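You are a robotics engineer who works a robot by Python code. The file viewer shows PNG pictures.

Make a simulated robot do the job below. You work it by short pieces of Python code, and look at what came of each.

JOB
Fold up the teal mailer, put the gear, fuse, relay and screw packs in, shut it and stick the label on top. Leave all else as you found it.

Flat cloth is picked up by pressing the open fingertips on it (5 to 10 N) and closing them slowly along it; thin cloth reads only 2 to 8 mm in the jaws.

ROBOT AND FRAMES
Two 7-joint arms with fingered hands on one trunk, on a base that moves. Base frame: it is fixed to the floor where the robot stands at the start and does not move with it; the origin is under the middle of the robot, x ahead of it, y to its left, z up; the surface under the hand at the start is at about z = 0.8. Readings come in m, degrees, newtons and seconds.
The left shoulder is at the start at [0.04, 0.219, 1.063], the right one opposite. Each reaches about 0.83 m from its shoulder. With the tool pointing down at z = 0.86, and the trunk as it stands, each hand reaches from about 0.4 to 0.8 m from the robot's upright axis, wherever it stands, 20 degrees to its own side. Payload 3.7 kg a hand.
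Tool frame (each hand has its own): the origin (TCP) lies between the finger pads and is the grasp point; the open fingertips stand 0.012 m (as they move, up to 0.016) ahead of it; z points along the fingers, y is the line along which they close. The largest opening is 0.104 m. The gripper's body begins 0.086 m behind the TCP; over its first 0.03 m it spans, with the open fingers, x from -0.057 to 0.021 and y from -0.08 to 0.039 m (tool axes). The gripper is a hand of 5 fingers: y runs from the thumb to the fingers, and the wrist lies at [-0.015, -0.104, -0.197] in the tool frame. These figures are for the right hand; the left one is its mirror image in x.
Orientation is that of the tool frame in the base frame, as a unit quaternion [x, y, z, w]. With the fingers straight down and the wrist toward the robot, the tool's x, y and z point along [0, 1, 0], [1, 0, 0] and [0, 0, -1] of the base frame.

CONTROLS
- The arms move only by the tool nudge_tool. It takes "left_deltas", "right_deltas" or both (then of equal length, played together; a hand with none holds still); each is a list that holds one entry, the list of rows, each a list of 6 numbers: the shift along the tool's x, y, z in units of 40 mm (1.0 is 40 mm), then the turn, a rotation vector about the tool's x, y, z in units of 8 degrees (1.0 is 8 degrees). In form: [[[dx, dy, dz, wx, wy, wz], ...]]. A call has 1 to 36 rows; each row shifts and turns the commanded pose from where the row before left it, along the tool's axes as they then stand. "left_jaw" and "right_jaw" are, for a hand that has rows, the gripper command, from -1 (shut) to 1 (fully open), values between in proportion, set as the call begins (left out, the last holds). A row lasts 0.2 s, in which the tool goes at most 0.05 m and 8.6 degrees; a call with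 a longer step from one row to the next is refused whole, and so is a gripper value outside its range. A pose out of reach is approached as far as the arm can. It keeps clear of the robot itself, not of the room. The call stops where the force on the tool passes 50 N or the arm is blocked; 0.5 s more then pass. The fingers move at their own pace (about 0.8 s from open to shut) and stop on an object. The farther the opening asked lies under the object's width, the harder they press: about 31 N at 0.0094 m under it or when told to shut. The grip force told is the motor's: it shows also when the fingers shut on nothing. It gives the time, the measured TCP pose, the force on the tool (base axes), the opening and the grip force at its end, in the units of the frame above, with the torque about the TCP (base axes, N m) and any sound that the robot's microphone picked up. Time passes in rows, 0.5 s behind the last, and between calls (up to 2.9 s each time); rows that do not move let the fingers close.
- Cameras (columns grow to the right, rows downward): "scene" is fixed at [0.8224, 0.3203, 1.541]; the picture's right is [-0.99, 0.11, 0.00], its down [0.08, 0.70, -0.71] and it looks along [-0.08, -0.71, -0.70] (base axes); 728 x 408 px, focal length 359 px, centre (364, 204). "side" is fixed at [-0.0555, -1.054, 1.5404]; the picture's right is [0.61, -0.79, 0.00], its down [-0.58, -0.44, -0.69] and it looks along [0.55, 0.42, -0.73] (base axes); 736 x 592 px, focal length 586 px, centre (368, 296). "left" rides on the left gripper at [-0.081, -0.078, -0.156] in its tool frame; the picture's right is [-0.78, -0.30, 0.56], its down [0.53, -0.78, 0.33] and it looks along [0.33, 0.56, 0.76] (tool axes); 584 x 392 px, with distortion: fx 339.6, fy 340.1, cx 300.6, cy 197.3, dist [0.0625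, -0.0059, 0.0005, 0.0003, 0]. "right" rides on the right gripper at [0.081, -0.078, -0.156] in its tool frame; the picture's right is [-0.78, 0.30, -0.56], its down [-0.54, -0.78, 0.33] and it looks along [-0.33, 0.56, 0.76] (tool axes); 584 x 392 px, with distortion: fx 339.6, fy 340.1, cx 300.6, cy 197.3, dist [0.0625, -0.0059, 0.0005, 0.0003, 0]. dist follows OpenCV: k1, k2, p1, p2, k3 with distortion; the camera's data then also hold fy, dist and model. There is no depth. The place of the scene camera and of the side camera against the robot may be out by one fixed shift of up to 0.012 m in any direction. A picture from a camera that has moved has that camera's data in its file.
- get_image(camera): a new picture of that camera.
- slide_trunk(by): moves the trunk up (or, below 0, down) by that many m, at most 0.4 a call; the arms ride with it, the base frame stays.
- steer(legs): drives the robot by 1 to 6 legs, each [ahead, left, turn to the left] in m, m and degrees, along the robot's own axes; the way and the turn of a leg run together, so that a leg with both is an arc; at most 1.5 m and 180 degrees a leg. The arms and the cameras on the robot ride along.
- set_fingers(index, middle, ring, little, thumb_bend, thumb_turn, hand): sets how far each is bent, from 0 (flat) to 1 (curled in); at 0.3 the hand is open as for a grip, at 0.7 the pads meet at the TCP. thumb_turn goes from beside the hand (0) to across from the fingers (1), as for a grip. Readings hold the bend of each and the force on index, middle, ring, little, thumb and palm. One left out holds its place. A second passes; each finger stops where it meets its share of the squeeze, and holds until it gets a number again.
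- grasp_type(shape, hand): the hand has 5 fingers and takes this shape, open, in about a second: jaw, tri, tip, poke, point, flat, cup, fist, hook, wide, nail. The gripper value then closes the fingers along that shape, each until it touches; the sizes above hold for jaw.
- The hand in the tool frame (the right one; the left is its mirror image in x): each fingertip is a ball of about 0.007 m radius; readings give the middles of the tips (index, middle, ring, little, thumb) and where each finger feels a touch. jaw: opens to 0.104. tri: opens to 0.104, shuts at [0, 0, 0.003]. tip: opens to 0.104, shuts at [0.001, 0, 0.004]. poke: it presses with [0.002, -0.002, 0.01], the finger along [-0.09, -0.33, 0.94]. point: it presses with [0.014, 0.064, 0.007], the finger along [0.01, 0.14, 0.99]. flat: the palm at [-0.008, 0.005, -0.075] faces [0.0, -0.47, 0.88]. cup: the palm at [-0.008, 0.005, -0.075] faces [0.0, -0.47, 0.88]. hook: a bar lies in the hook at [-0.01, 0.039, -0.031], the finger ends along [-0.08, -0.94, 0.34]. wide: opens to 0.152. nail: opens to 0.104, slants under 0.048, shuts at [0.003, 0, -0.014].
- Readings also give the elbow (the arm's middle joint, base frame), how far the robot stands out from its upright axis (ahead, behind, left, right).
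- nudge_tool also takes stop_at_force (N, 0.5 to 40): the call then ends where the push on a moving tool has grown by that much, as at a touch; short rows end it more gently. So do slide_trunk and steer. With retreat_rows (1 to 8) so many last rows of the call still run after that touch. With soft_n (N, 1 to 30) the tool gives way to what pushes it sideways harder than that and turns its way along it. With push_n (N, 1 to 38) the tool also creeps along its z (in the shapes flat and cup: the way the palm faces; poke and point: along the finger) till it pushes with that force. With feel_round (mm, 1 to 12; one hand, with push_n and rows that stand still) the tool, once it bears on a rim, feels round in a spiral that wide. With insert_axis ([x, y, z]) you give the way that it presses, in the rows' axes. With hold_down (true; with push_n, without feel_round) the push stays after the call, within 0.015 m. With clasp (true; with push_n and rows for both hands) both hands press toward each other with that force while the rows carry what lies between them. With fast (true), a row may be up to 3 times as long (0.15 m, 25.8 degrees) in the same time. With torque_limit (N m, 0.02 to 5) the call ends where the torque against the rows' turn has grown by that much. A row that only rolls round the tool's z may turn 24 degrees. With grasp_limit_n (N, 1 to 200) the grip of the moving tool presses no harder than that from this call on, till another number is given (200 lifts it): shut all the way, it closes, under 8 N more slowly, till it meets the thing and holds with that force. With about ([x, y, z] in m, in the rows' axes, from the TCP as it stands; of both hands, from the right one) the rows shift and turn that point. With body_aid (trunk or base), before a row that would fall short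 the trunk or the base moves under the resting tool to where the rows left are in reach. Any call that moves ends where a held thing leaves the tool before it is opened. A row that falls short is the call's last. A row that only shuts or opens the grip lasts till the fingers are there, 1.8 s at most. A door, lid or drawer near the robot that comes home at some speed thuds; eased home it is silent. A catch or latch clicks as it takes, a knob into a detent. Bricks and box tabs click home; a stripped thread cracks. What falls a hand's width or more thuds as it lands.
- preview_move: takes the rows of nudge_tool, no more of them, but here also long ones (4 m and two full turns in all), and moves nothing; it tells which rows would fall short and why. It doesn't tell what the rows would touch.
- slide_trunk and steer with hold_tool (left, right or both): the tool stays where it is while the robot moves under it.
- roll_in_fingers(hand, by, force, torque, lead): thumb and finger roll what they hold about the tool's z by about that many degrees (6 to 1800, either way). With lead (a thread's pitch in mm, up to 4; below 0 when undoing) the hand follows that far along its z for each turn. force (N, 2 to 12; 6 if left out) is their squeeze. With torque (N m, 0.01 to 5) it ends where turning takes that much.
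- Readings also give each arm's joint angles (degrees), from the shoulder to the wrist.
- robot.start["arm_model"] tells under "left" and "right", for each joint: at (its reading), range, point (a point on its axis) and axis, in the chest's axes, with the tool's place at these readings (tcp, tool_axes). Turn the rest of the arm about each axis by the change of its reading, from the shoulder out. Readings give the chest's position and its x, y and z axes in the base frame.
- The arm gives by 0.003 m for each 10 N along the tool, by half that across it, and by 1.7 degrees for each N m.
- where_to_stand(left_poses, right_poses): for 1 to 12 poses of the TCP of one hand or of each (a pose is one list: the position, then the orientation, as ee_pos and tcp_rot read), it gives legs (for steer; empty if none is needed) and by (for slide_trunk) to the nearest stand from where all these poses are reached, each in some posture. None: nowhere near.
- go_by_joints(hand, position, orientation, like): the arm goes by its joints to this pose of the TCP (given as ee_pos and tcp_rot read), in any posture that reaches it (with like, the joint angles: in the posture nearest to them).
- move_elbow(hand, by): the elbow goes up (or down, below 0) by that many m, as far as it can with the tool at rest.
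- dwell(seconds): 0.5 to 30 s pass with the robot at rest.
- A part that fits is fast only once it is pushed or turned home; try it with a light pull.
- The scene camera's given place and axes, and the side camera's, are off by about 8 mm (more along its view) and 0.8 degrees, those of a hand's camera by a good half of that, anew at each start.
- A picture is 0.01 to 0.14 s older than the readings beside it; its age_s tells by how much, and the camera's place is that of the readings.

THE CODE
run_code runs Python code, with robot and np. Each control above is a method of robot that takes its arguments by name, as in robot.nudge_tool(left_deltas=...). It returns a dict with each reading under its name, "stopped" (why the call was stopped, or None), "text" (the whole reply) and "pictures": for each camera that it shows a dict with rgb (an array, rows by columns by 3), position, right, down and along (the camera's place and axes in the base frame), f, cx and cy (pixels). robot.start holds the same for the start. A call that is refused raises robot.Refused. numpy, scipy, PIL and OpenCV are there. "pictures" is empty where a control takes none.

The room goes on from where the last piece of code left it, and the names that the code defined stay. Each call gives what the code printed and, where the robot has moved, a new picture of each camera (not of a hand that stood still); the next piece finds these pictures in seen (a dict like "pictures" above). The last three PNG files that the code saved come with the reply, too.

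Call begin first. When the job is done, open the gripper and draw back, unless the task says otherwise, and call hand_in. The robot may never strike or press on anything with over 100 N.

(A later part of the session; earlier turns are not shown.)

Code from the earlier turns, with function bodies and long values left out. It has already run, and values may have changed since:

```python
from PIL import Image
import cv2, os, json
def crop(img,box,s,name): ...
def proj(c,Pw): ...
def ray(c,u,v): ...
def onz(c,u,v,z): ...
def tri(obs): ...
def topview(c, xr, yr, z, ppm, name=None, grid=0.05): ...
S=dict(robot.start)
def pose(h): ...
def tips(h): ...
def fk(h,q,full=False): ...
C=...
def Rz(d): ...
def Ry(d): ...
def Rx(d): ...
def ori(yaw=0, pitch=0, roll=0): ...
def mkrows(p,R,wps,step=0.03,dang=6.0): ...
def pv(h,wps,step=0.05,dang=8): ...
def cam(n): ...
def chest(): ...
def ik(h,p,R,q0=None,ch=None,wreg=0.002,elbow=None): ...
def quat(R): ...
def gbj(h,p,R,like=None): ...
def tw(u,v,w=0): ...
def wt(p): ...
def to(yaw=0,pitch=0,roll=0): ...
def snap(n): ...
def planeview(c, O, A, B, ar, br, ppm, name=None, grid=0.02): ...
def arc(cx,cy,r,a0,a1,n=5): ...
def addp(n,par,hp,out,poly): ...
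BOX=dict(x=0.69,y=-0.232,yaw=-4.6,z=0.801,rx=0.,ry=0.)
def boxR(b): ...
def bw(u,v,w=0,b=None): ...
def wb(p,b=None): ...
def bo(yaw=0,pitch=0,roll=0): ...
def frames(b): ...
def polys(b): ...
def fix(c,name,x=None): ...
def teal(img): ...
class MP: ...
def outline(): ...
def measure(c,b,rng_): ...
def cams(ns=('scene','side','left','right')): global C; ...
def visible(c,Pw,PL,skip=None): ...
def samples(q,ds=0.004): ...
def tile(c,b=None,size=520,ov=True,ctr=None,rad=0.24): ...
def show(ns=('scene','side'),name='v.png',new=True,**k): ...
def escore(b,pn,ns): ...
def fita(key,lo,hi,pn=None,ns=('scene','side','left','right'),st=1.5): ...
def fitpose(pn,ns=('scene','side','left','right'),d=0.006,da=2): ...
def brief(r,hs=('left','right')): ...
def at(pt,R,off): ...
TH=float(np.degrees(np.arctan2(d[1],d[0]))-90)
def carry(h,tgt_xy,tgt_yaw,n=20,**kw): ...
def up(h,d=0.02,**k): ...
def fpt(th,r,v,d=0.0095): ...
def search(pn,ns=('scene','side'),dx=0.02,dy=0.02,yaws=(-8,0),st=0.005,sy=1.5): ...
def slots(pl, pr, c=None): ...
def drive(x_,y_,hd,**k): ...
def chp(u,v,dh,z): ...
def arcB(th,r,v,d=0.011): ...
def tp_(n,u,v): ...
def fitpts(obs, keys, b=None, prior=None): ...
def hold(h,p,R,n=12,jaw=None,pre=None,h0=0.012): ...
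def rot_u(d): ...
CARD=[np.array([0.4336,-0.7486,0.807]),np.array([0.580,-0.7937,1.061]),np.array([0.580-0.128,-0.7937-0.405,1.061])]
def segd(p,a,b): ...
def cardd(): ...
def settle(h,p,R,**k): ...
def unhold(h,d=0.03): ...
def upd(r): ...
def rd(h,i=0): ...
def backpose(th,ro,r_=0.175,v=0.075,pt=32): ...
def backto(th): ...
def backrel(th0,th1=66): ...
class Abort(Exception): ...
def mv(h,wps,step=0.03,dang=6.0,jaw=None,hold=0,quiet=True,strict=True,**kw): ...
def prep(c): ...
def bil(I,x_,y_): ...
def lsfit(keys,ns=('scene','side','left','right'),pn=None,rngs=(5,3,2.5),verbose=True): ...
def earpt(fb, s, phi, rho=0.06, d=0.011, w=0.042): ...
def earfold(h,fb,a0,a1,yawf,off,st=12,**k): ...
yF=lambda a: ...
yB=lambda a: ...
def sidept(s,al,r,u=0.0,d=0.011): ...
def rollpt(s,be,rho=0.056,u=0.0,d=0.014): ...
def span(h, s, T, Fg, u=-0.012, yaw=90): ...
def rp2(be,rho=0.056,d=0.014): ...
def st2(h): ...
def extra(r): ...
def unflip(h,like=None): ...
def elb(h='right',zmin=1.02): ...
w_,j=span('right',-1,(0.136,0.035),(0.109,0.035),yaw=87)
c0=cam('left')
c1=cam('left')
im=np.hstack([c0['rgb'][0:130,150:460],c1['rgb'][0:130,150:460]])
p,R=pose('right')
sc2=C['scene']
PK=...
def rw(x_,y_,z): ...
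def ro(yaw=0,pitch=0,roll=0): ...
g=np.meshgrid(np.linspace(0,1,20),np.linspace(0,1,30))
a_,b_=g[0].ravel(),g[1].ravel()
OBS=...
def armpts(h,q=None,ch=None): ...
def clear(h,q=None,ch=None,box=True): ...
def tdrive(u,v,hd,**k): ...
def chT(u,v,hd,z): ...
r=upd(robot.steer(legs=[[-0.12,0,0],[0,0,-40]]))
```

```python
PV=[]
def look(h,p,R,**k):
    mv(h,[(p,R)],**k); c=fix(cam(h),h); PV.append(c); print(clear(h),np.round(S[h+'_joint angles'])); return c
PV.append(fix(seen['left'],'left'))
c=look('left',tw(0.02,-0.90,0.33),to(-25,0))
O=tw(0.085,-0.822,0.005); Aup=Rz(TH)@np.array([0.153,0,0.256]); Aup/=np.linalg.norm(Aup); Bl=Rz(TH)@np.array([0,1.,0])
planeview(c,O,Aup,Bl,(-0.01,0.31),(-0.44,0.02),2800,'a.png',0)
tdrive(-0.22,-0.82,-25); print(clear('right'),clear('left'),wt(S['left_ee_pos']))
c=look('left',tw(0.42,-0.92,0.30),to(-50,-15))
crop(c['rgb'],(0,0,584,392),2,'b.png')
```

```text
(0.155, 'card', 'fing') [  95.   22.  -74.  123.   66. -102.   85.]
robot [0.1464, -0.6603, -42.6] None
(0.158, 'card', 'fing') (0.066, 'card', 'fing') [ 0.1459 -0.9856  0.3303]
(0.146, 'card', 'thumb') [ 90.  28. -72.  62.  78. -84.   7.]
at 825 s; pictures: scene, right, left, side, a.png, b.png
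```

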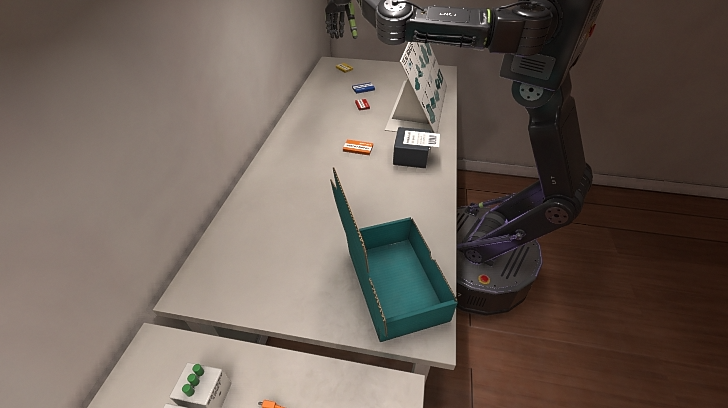

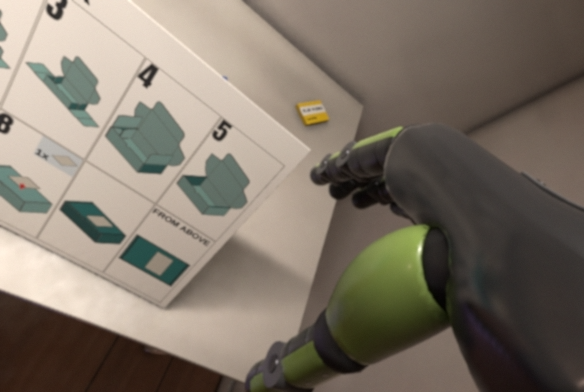

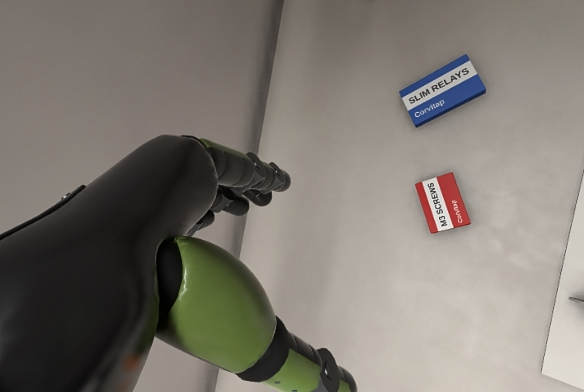

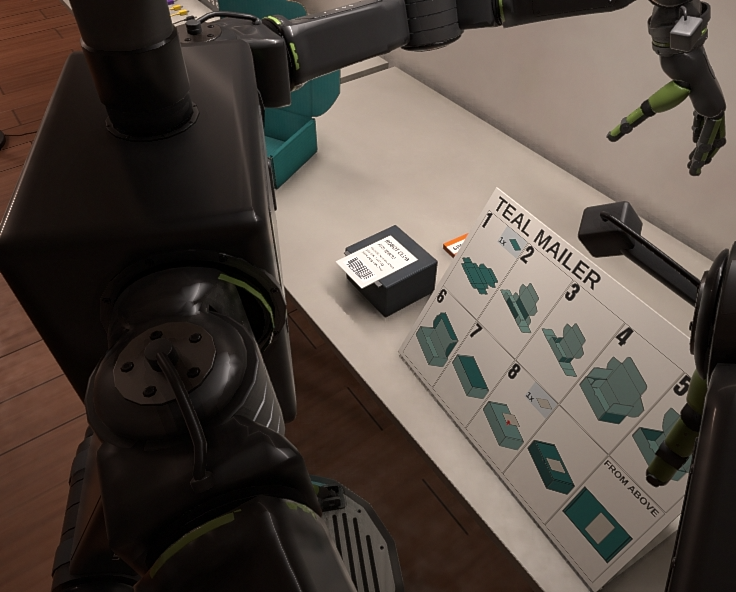

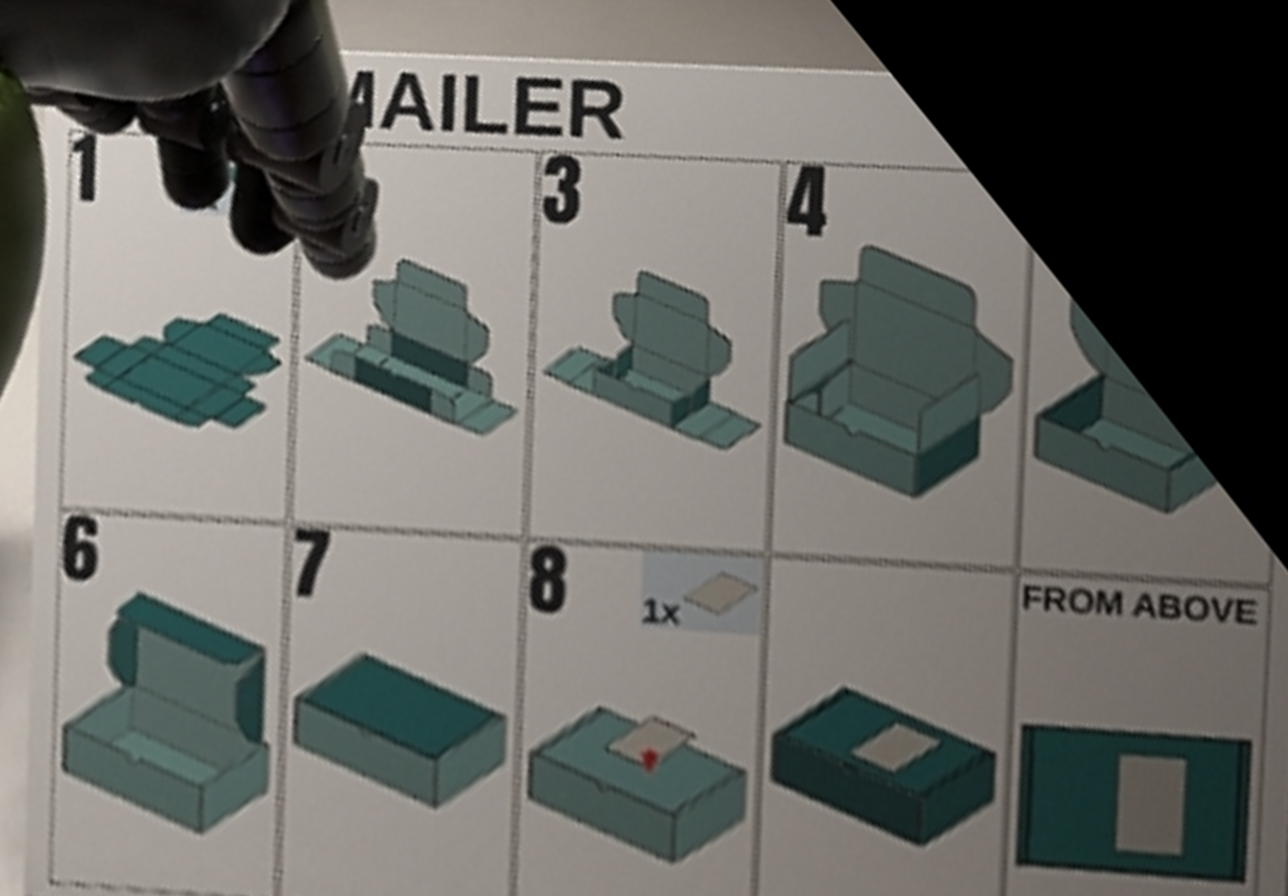

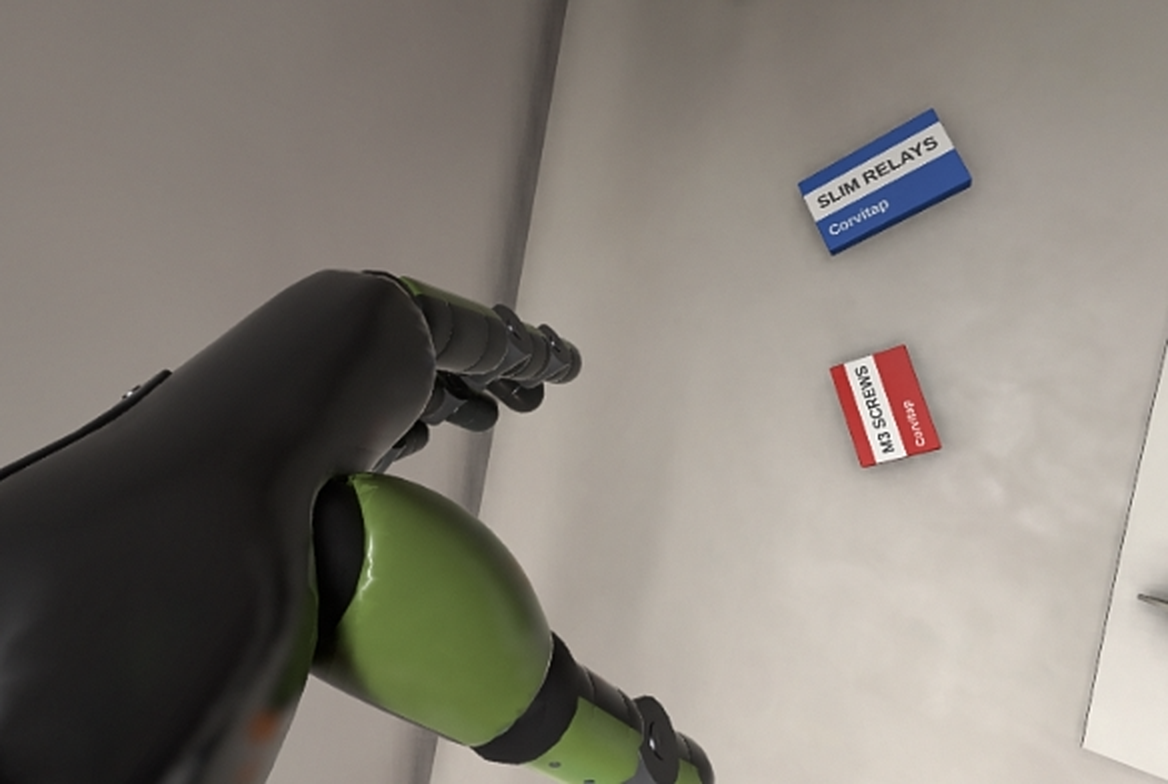

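```python
cA=PV[-1]
cB=look('left',tw(0.45,-1.06,0.31),to(-62,-5))
crop(cB['rgb'],(0,0,584,392),2,'b.png')
for n,cs_ in dict(red=[(831,366),(905,345),(941,449),(862,467)],blue=[(798,184),(933,109),(972,182),(830,250)]).items():
    print(n,np.round(wt([onz(cA,u/2,v/2,0.813) for u,v in cs_]),4).tolist())
```

```text
>> left hand out of reach, approached as far as the arm can: row 5 (row 5: the arm is stretched; short by 0.007 m and 1.0 degrees)
(0.15, 'card', 'elbow') [ 96.  -4. -65.   9.  80. -71. -25.]
red [[0.4159, -1.0112, 0.013], [0.3749, -1.0287, 0.013], [0.3476, -0.9684, 0.013], [0.3887, -0.9502, 0.013]]
blue [[0.4558, -1.1329, 0.013], [0.3806, -1.1779, 0.013], [0.3528, -1.1304, 0.013], [0.4279, -1.0876, 0.013]]
at 829 s; pictures: scene, left, side, b.png
```

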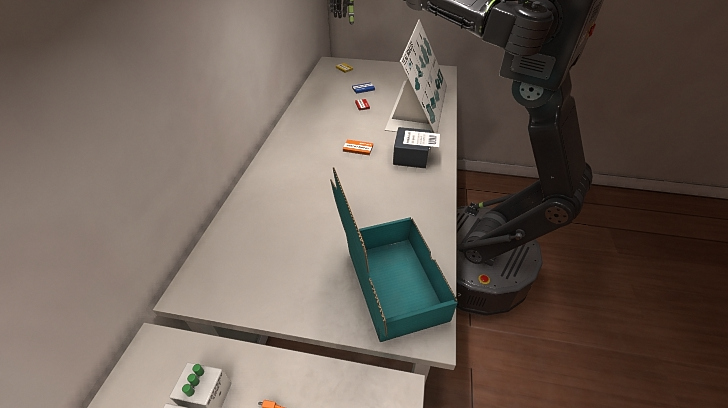

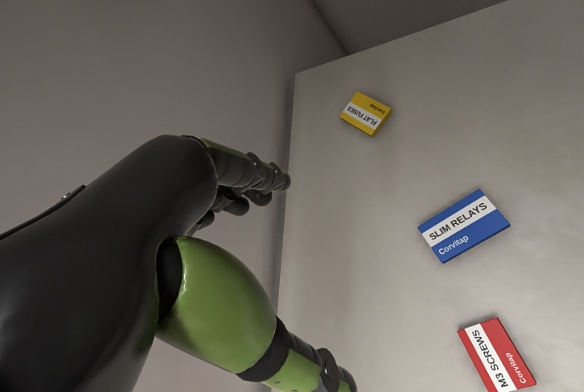

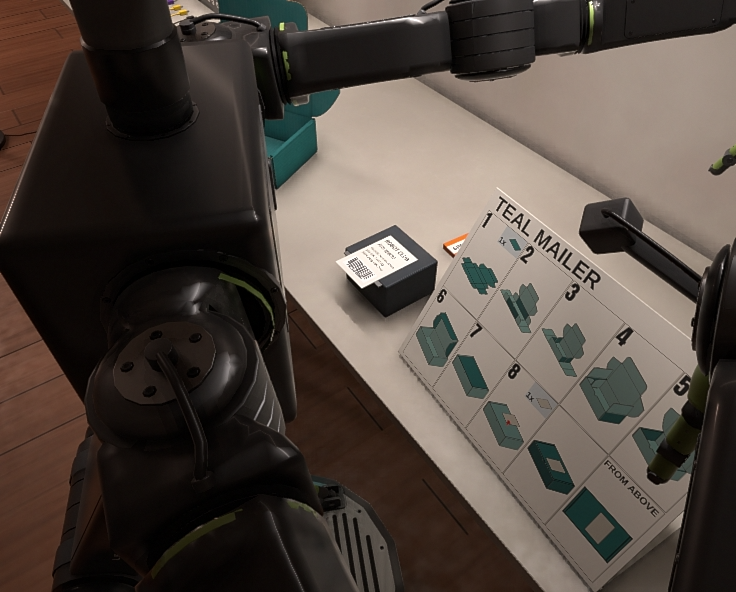

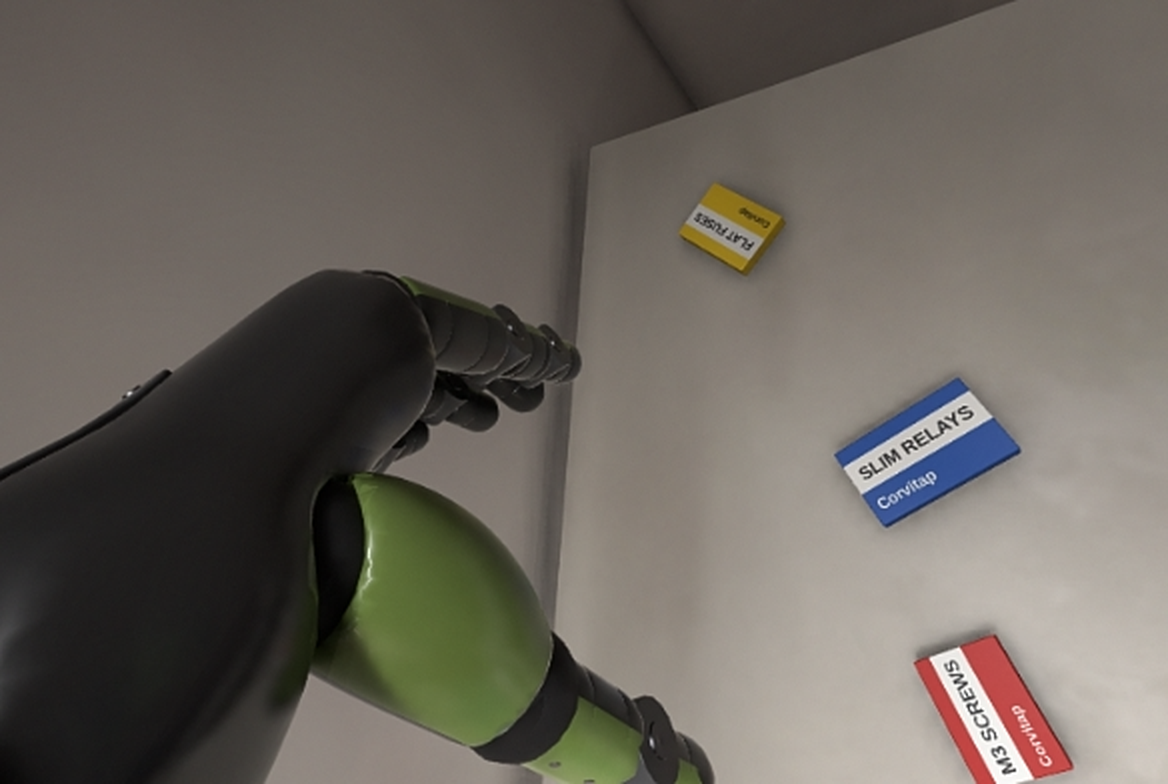

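```python
for a,b in [((798,184),(835,455)),((933,109),(959,378)),((972,182),(1020,450)),((830,250),(884,524)),((831,366),(914,662)),((905,345),(996,634)),((941,449),(1072,769))]:
    p,e=tri([(cA,a[0]/2,a[1]/2),(cB,b[0]/2,b[1]/2)]); print(np.round(wt(p),4),np.round(e[0]*1000,1))
PACK={}
def rect(n,c,uv,z):
    q=wt([onz(c,u,v,z) for u,v in uv]); e1=(q[1]-q[0]+q[2]-q[3])/2; e2=(q[2]-q[1]+q[3]-q[0])/2
    if np.linalg.norm(e1)<np.linalg.norm(e2): e1,e2=e2,e1
    PACK[n]=dict(c=q.mean(0)[:2],L=np.linalg.norm(e1),W=np.linalg.norm(e2),ang=(np.degrees(np.arctan2(e1[1],e1[0]))+90)%180-90); print(n,PACK[n])
rect('red',cA,np.array([(831,366),(905,345),(941,449),(862,467)])/2,0.814)
rect('blue',cB,np.array([(835,455),(959,378),(1020,450),(884,524)])/2,0.814)
rect('yellow',cB,np.array([(716,182),(783,218),(746,269),(680,231)])/2,0.814)
crop(PV[0]['rgb'],(260,210,460,360),5,'a.png')
```

```text
[ 0.4567 -1.1341  0.0101] 0.1
[ 0.3816 -1.181   0.0066] 0.4
[ 0.3538 -1.1353  0.0007] 0.5
[ 0.4294 -1.0898  0.0059] 0.0
[ 0.4163 -1.0113  0.0126] 0.3
[ 0.3755 -1.0306  0.0024] 0.3
[ 0.3483 -0.969   0.0003] 0.3
red {'c': array([ 0.3817, -0.9895]), 'L': np.float64(0.06633850674912442), 'W': np.float64(0.04465423237515105), 'ang': np.float64(-65.83288089557291)}
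blue {'c': array([ 0.4049, -1.1334]), 'L': np.float64(0.08653000030251111), 'W': np.float64(0.05296162497328286), 'ang': np.float64(30.990680977593854)}
yellow {'c': array([ 0.5322, -1.3219]), 'L': np.float64(0.07298145639502292), 'W': np.float64(0.047098589934958586), 'ang': np.float64(-39.463277071835165)}
at 829 s; pictures: a.png
```

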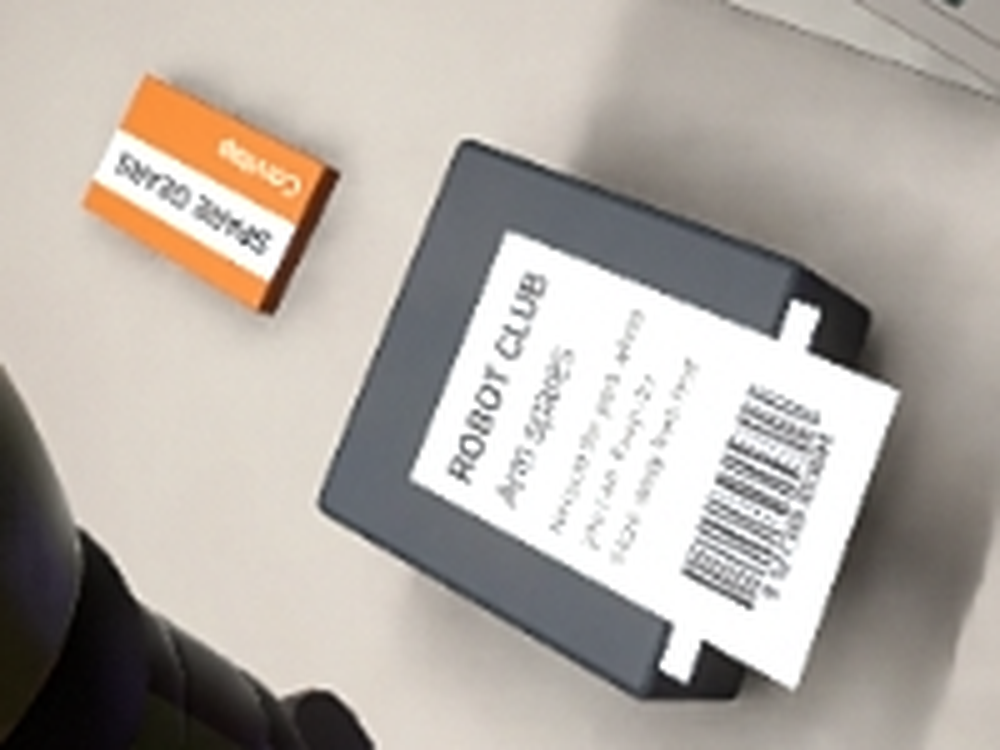

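```python
rect('orange',PV[0],np.array([(146,73),(326,167),(263,310),(83,207)])/5+[260,210],0.815)
def grasp(n,yaw=None,pitch=0,w=0.016,off=0.0,h='left'):
    k=PACK[n]; R=to(yaw,pitch); s=1 if h=='left' else -1
    return tw(*k['c'],w)-R[:,0]*s*off,R
def evalst(h,p,R,st,zs=(0.0,0.06,0.12,0.2)):
    ch=chT(*st); out=[]
    for ez in zs:
        q,e,a,el=ik(h,p,R,[80,40,-80,70,80,-55,0],ch=ch,elbow=ez-0.05,wreg=0.001)
        if e<0.003 and a<1.5 and q[3]>25: out.append((clear(h,q,ch,False),np.round(q).astype(int).tolist(),np.round(wt(el),2).tolist()))
    return out
for n,h,yw,pt,sts in [('orange','left',-87,0,[(-0.22,-0.70,-25,1.228),(-0.22,-0.82,-25,1.228)]),
    ('yellow','right',50,0,[(-0.14,-1.05,40,1.228),(-0.14,-1.08,25,1.228)]),('yellow','left',-39.5,0,[(-0.14,-1.08,-45,1.228)]),
    ('blue','left',-59,0,[(-0.15,-1.0,-35,1.228),(-0.15,-1.05,-45,1.228)]),('blue','right',31,0,[(-0.15,-0.95,35,1.228)]),
    ('red','right',24,0,[(-0.15,-0.75,35,1.228)]),('red','left',-66,0,[(-0.15,-0.9,-35,1.228),(-0.15,-1.0,-35,1.228)]),]:
    for st in sts:
        print(n,h,st)
        for o in evalst(h,*grasp(n,yw,pt,h=h),st): print('    ',o)
```

```text
orange {'c': array([ 0.3378, -0.6949]), 'L': np.float64(0.09618616948926105), 'W': np.float64(0.05688990345014077), 'ang': np.float64(-3.443555095800093)}
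orange left (-0.22, -0.7, -25, 1.228)
     ((0.074, 'printer', 'cam'), [77, 50, -111, 80, 124, -30, -58], [0.2, -0.39, 0.37])
     ((0.074, 'printer', 'cam'), [91, 44, -137, 80, 159, -22, -81], [0.21, -0.43, 0.42])
     ((0.075, 'printer', 'cam'), [92, 43, -139, 80, 162, -21, -83], [0.21, -0.43, 0.42])
     ((0.075, 'printer', 'cam'), [92, 43, -139, 80, 162, -21, -83], [0.21, -0.43, 0.42])
orange left (-0.22, -0.82, -25, 1.228)
     ((0.074, 'printer', 'cam'), [69, 66, -103, 81, 130, -38, -75], [0.15, -0.44, 0.37])
     ((0.074, 'printer', 'cam'), [92, 59, -139, 81, 160, -30, -95], [0.18, -0.47, 0.42])
     ((0.075, 'printer', 'cam'), [93, 59, -140, 81, 162, -30, -96], [0.18, -0.47, 0.42])
     ((0.075, 'printer', 'cam'), [93, 59, -140, 81, 162, -30, -96], [0.18, -0.47, 0.42])
yellow right (-0.14, -1.05, 40, 1.228)
     ((0.092, 'wallB', 'fing'), [16, 86, -60, 62, 162, -32, -83], [0.25, -1.42, 0.4])
     ((0.092, 'wallB', 'fing'), [16, 86, -60, 62, 162, -32, -83], [0.25, -1.42, 0.4])
     ((0.092, 'wallB', 'fing'), [16, 86, -60, 62, 162, -32, -83], [0.25, -1.42, 0.4])
     ((0.092, 'wallB', 'fing'), [16, 86, -60, 62, 162, -32, -83], [0.25, -1.42, 0.4])
yellow right (-0.14, -1.08, 25, 1.228)
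     ((0.092, 'wallB', 'fing'), [68, 65, -103, 57, 142, -33, -66], [0.23, -1.45, 0.37])
     ((0.092, 'wallB', 'fing'), [80, 63, -125, 57, 162, -30, -76], [0.24, -1.44, 0.39])
     ((0.092, 'wallB', 'fing'), [80, 63, -125, 57, 162, -30, -76], [0.24, -1.44, 0.39])
     ((0.092, 'wallB', 'fing'), [80, 63, -125, 57, 162, -30, -76], [0.24, -1.44, 0.39])
yellow left (-0.14, -1.08, -45, 1.228)
     ((0.07, 'card', 'upper'), [80, 34, -120, 58, 66, -27, 57], [0.35, -1.03, 0.37])
     ((0.086, 'wallB', 'fing'), [89, 27, -145, 58, 76, -16, 67], [0.34, -1.06, 0.41])
     ((0.086, 'wallB', 'fing'), [89, 27, -145, 58, 76, -16, 67], [0.34, -1.06, 0.41])
     ((0.086, 'wallB', 'fing'), [89, 27, -145, 58, 76, -17, 67], [0.34, -1.06, 0.41])
blue left (-0.15, -1.0, -35, 1.228)
     ((0.053, 'stand', 'cam'), [78, 46, -115, 90, 47, -27, 51], [0.32, -0.79, 0.37])
     ((0.053, 'stand', 'cam'), [92, 38, -138, 90, 34, -18, 79], [0.33, -0.84, 0.42])
     ((0.053, 'stand', 'cam'), [96, 35, -145, 90, 24, -16, 94], [0.33, -0.85, 0.44])
     ((0.053, 'stand', 'cam'), [96, 35, -145, 90, 24, -16, 93], [0.33, -0.85, 0.44])
blue left (-0.15, -1.05, -45, 1.228)
     ((0.053, 'stand', 'cam'), [66, 70, -103, 103, 39, -28, 51], [0.32, -0.79, 0.37])
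     ((0.053, 'stand', 'cam'), [94, 64, -140, 103, 22, -21, 79], [0.34, -0.83, 0.42])
     ((0.053, 'stand', 'cam'), [97, 61, -145, 103, 17, -20, 87], [0.34, -0.84, 0.43])
     ((0.053, 'stand', 'cam'), [97, 61, -145, 103, 17, -20, 87], [0.34, -0.84, 0.43])
blue right (-0.15, -0.95, 35, 1.228)
     ((-0.005, 'card', 'fore'), [101, 93, -145, 107, 26, -20, 66], [0.19, -1.37, 0.41])
     ((-0.003, 'card', 'fore'), [54, 92, -100, 107, 21, -19, 72], [0.19, -1.36, 0.42])
     ((-0.002, 'card', 'fore'), [25, 92, -72, 107, 20, -19, 75], [0.2, -1.36, 0.42])
     ((0.028, 'card', 'fore'), [-59, 124, -18, 107, -45, -31, 170], [0.29, -1.23, 0.5])
red right (-0.15, -0.75, 35, 1.228)
     ((-0.044, 'card', 'fore'), [104, 107, -145, 110, 33, -23, 53], [0.12, -1.2, 0.39])
     ((-0.032, 'card', 'fore'), [74, 100, -123, 110, 13, -19, 80], [0.15, -1.19, 0.43])
     ((-0.019, 'card', 'fore'), [18, 98, -75, 110, -10, -18, 111], [0.18, -1.17, 0.46])
     ((-0.001, 'card', 'fore'), [-49, 117, -29, 110, -45, -32, 168], [0.26, -1.08, 0.5])
red left (-0.15, -0.9, -35, 1.228)
     ((0.035, 'stand', 'cam'), [76, 55, -113, 98, 49, -24, 39], [0.31, -0.65, 0.37])
     ((0.035, 'stand', 'cam'), [93, 48, -138, 98, 31, -15, 69], [0.32, -0.69, 0.42])
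     ((0.035, 'stand', 'cam'), [97, 44, -145, 98, 18, -13, 87], [0.32, -0.7, 0.44])
     ((0.035, 'stand', 'cam'), [97, 44, -145, 98, 18, -13, 87], [0.32, -0.7, 0.44])
red left (-0.15, -1.0, -35, 1.228)
     ((0.034, 'card', 'fore'), [66, 72, -103, 104, 60, -21, 17], [0.26, -0.66, 0.38])
     ((0.035, 'stand', 'cam'), [94, 65, -140, 104, 40, -11, 47], [0.29, -0.69, 0.42])
     ((0.035, 'stand', 'cam'), [97, 63, -145, 104, 30, -10, 59], [0.29, -0.7, 0.43])
     ((0.035, 'stand', 'cam'), [97, 63, -145, 104, 30, -10, 59], [0.29, -0.7, 0.43])
at 829 s; pictures: none, as the robot has not moved
```

```python
mv('left',[(tw(0.40,-0.90,0.33),to(-60,0)),(tw(0.34,-0.70,0.30),to(-80,0))]); print(clear('left'))
tdrive(-0.23,-0.72,-25,hold_tool='left'); print(clear('left'),clear('right'))
upd(robot.grasp_type(shape='tri',hand='left'))
def tst(h='left'): 
    print('  tcp',np.round(wt(pose(h)[0])*1000,1),'w',S[h+'_width'],'ff',S[h+'_finger forces'],'F',S.get(h+'_mean force',S[h+'_wrist_force']),'q',np.round(S[h+'_joint angles']).astype(int),clear(h))
def packov(n,h='left',z=0.815,name='v.png'):
    c=fix(cam(h),h); k=PACK[n]; im=cv2.resize(np.asarray(c['rgb']).astype(np.uint8),None,fx=1.6,fy=1.6,interpolation=cv2.INTER_CUBIC)
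    d=Rz(k['ang'])
    for a,b in((1,1),(1,-1),(-1,-1),(-1,1)):
        q=np.array([*k['c'],z-0.8])+d@[a*k['L']/2,b*k['W']/2,0]; u=proj(c,tw(*q))*1.6; cv2.circle(im,(int(u[0]),int(u[1])),3,(0,255,255),-1)
    Image.fromarray(im).save(name); return c
p,R=grasp('orange',-93.4); mv('left',[(p+[0,0,0.10],R)],jaw=0.7); tst(); c=packov('orange')
```

```text
(0.123, 'card', 'fing')
robot [0.164, -0.5547, -42.5] None
(0.125, 'card', 'fing') (0.168, 'card', 'fing')
  tcp [ 335.9 -695.2  116.9] w 0.0858 ff [0.0, 0.0, 0.1, 0.0, 0.0, 0.1] F [-0.6, -1.0, 0.0] q [ 57  56 -63  85 100 -61 -51] (0.108, 'printer', 'fing')
at 841 s; pictures: scene, right, left, side, v.png
```

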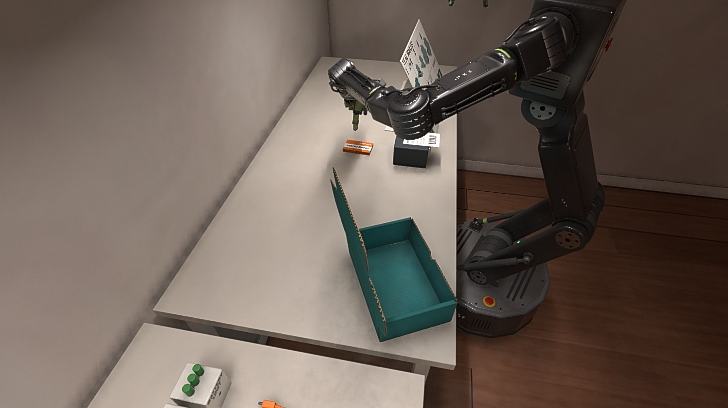

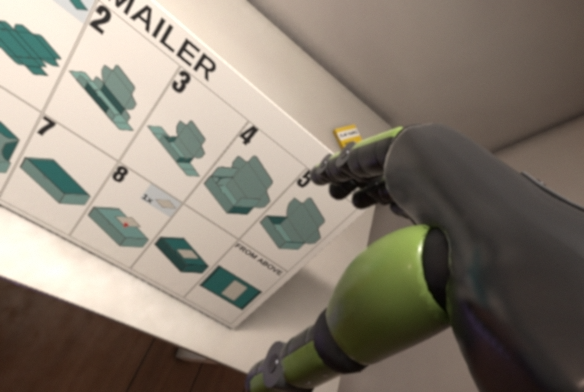

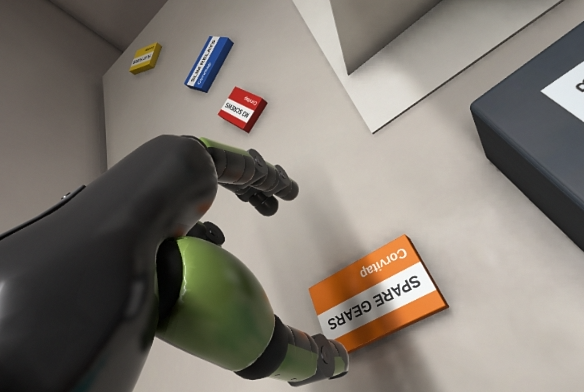

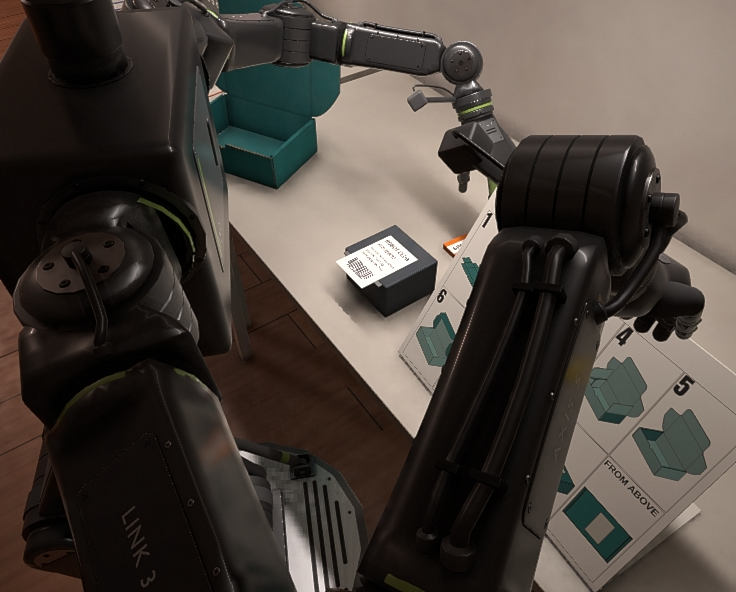

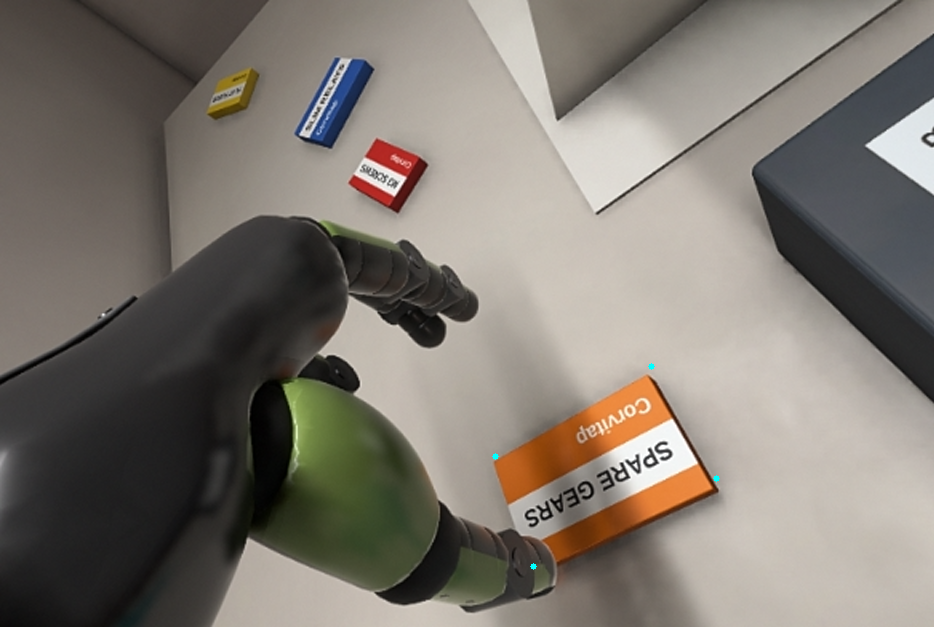

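```python
import inspect
c=packov('orange',name='a.png')
cams()
Image.fromarray(np.asarray(C['side']['rgb']).astype(np.uint8)).save('b.png')
Image.fromarray(np.asarray(C['scene']['rgb']).astype(np.uint8)).resize((1456,816),Image.BICUBIC).save('c.png')
print(np.round(wt(tips('left')),4)); print(wt(pose('left')[0])); print(S.keys())
```

```text
[[ 0.3251 -0.7429  0.1119]
 [ 0.3421 -0.7421  0.1123]
 [ 0.3617 -0.6899  0.1742]
 [ 0.3721 -0.6891  0.1801]
 [ 0.3385 -0.6529  0.1116]]
[ 0.3359 -0.6952  0.1169]
dict_keys(['stopped', 'text', 'time_s', 'left_ee_pos', 'left_tcp_rot', 'left_wrist_force', 'left_moment', 'left_width', 'left_finger_force', 'left_shape', 'left_bend', 'left_finger forces', 'left_fingertips', 'left_joint angles', 'left_elbow', 'right_ee_pos', 'right_tcp_rot', 'right_wrist_force', 'right_moment', 'right_width', 'right_finger_force', 'right_shape', 'right_bend', 'right_finger forces', 'right_fingertips', 'right_joint angles', 'right_elbow', 'trunk travel left (down, up)', 'robot x, y, heading', 'stands out', 'chest position', 'chest axes', 'pictures', 'arm_model', "right joints allow a turn about the tool's z of", "left joints allow a turn about the tool's z of", 'left_touch', 'stopped in row 12 (left hand)', 'right_touch', 'stopped in row 7 (right hand)', 'right_still pressing with', 'stopped in row 14 (left hand)', 'stopped in row 6 (right hand)', 'stopped in row 3 (left hand)', 'stopped in row 17 (left hand)', 'left_still pressing with', 'stopped in row 8 (right hand)', 'stopped in row 3 (right hand)', 'right hand out of reach, approached as far as the arm can', 'left hand out of reach, approached as far as the arm can', 'stopped in row 7 (left hand)', 'heard', 'stopped in row 5 (left hand)'])
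at 844 s; pictures: a.png, b.png, c.png
```

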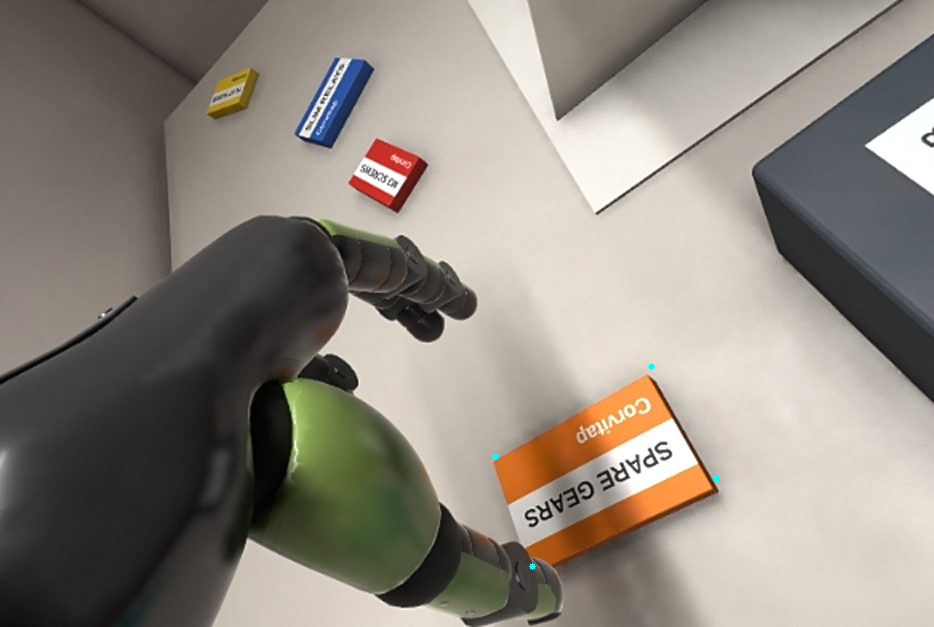

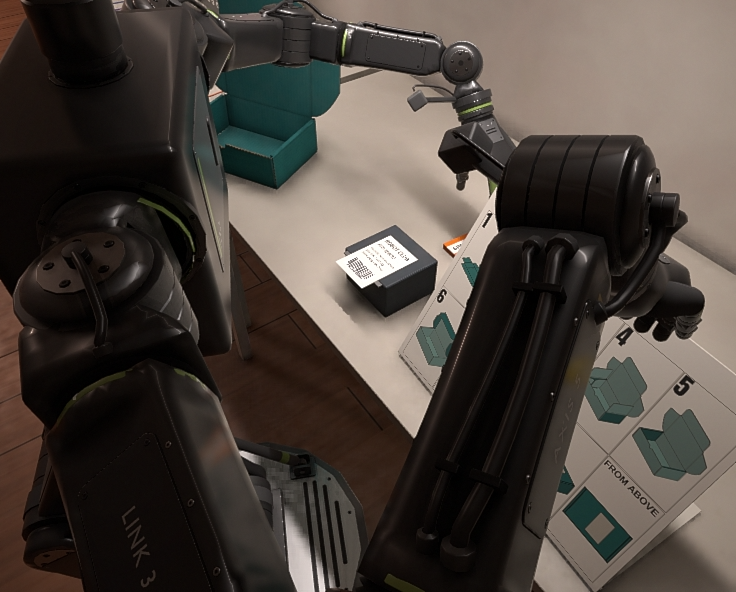

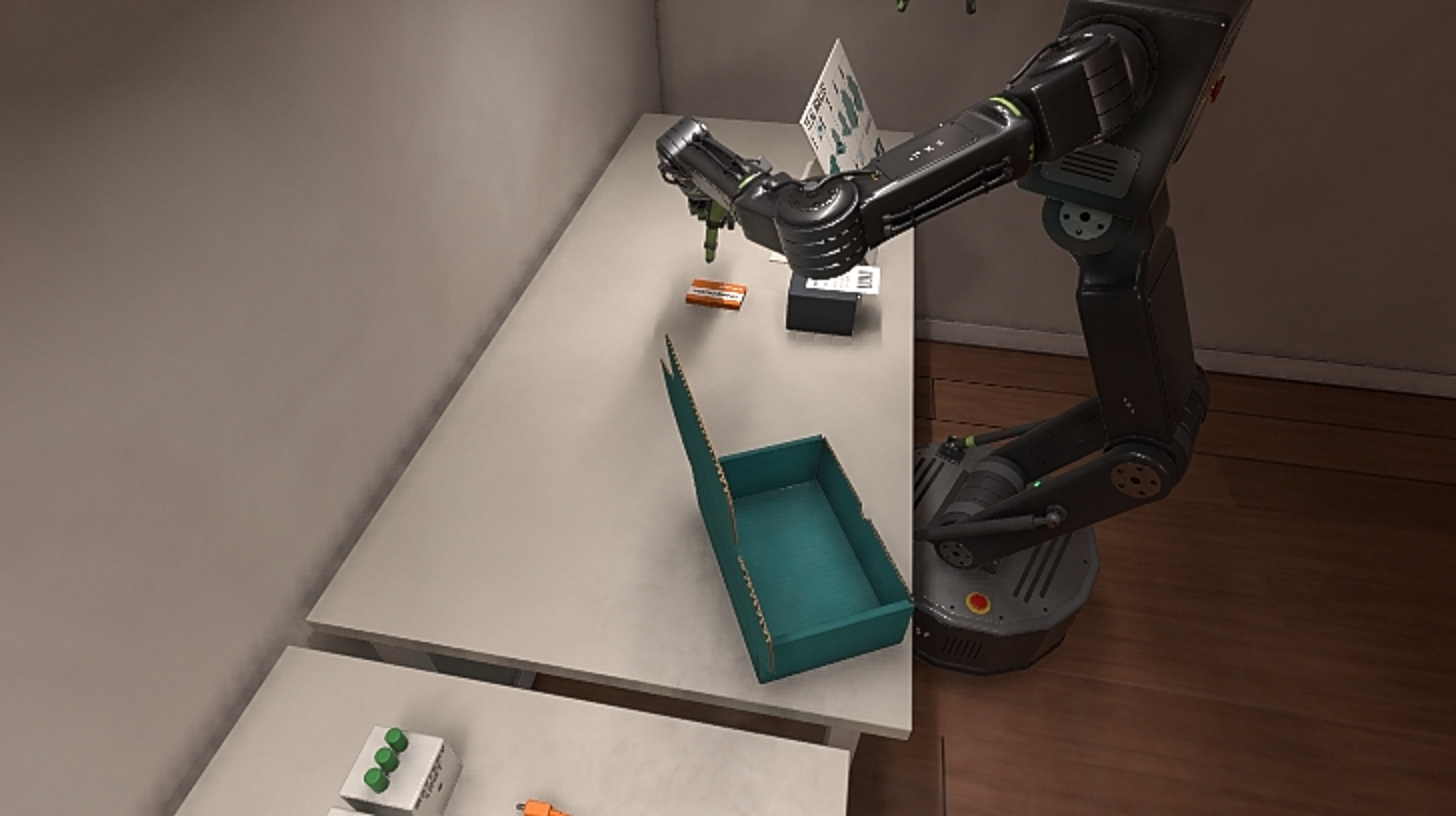

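```python
PACK['orange']['c']=np.array([0.338,-0.692])
R=to(-93.4)
p=tw(0.339,-0.6895,0.05)
q,e,a,el=ik('left',tw(0.339,-0.6895,0.0135),R,S['left_joint angles']); print(np.round(q),e,a,el, clear('left',q))
mv('left',[(p,R)],step=0.02)
print(clear('left')); print(np.round(wt(tips('left')),4))
c=packov('orange',name='a.png')
```

```text
[ 48.  49. -64.  73. 101. -54. -63.] 2.9440049664116048e-06 0.0010510110286778885 [ 0.6225 -0.3641  1.0938] (0.077, 'stand', 'fing')
(0.093, 'stand', 'fing')
[[ 0.3275 -0.7398  0.0467]
 [ 0.3458 -0.7408  0.0473]
 [ 0.3647 -0.6836  0.1058]
 [ 0.3768 -0.6834  0.1136]
 [ 0.3434 -0.6374  0.0479]]
at 848 s; pictures: scene, left, side, a.png
```

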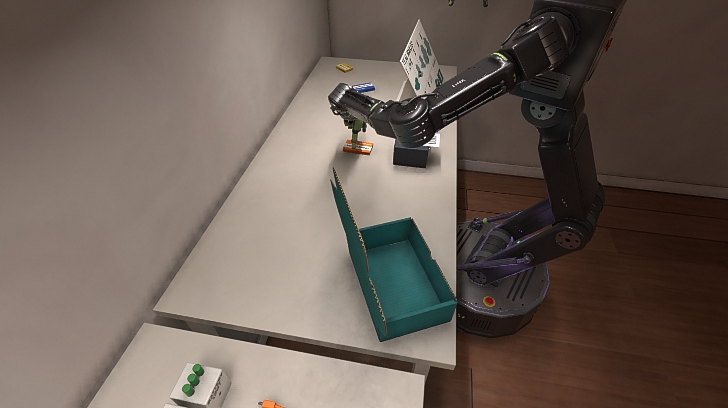

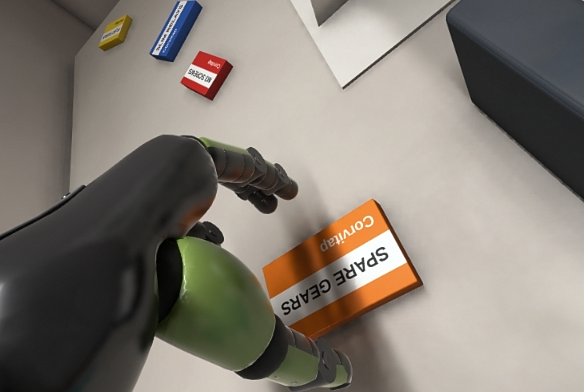

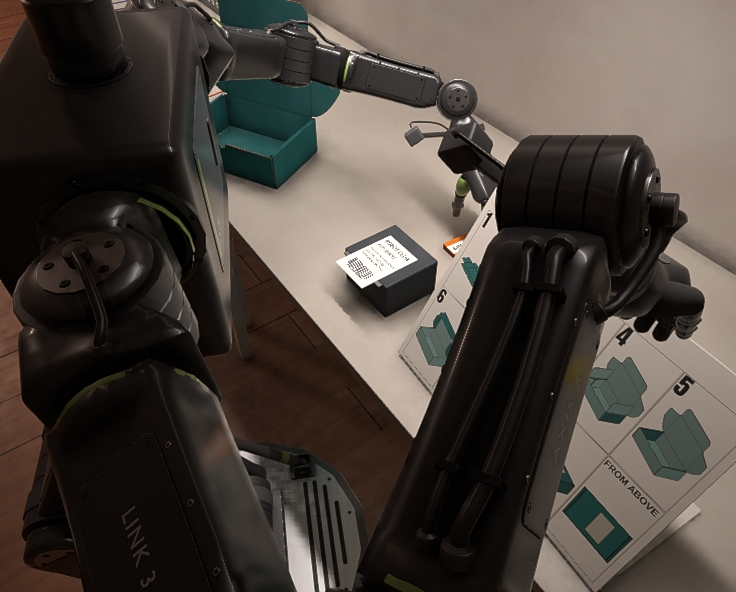

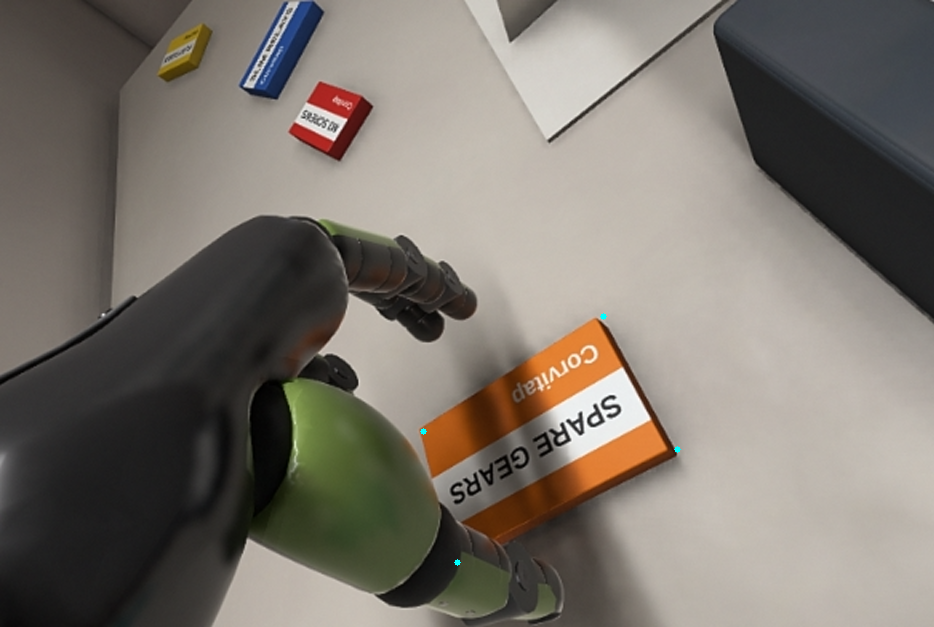

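```python
R=to(-93.4)
mv('left',[(tw(0.338,-0.6915,0.022),R)],step=0.012)
r=mv('left',[(tw(0.338,-0.6915,0.008),R)],step=0.002,stop_at_force=2.5,quiet=False)
print(np.round(wt(tips('left')),4),wt(pose('left')[0]))
p=pose('left')[0]
mv('left',[(p+[0,0,0.002],R)])
r=upd(robot.nudge_tool(left_deltas=[[[0]*6]*8],left_jaw=-1,grasp_limit_n=12)); print(r['text'][:1200])
```

```text
STOPPED: stopped in row 7 (left hand): the force on the tool changed by as much as was asked; the commanded pose now lies on the row's line, as far along as th
   L box mm [ -67.5 -555.6   13.5] F [-0.7 -0.1  1.1] w 0.0897 ff [0.0, 0.0, 0.0, 0.1, 0.0, 0.0] q [ 48  49 -65  73 101 -53 -63]
   err mm [-1.2 -0.6  5.5] deg 0.3
[[ 0.3249 -0.7429  0.0089]
 [ 0.3432 -0.7439  0.0095]
 [ 0.3619 -0.6871  0.0685]
 [ 0.374  -0.6869  0.0763]
 [ 0.3406 -0.6404  0.0109]] [ 0.3372 -0.6925  0.0135]
time_s: 856.7
left_ee_pos: [0.7132, -0.6984, 0.8161]
left_tcp_rot: [0.983, -0.181, 0.001, -0.002]
left_wrist_force: [-0.3, 0.3, 0.8]
left_mean force: [0.0, -0.07, 0.11]
left_moment: [0.03, -0.01, 0.02]
left_width: 0.0507
left_finger_force: 12.7
left_shape: tri
left_bend: [0.53, 0.53, 1.0, 1.0, 0.49, 1.0]
left_finger forces: [5.4, 6.3, 0.0, 0.0, 11.5, 0.1]
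left_fingertips: [[-0.0089, 0.0292, 0.0037], [0.009, 0.0284, 0.0036], [0.0251, -0.0062, -0.0647], [0.0364, -0.006, -0.0691], [-0.0006, -0.0384, 0.0035]]
left_touch: [[-0.0088, 0.0247, 0.0036], [0.0091, 0.0248, 0.0036], -, -, [-0.0007, -0.0328, 0.0043]]
left_joint angles: [48.6, 49.7, -65.1, 73.6, 100.7, -53.3, -62.6]
left_elbow: [0.621, -0.3637, 1.0991]
right_ee_pos: [0.2912, -1.0101, 1.1633]
right_tcp_rot: [0.808, 0.589, -0.004, -0.001]
right_wrist_force: [0.9, -0.2, -0.1]
right_mean force: [0.07, 0.04, 0.09]
right_moment: [0.01, -0.01, 0.0]
right_width: 0.0965
right_finger_force: 0.1
right_shape: jaw
right_bend: [0.31, 0.3, 0.3, 0.31, 0.34, 0.98]
right_finger forces: [0.0, 0.1, 0.0, 0.0, 0.1, 0.1]
right_fingertips: [[0.0063, 0.0584, 0.0028], [-0.0116, 0.0599, 0.0046], [-0.0281, 0.0597, 0.0013], [-0.0432, 0.0567, -0.019], [0.0001
at 857 s; pictures: scene, left, side
```

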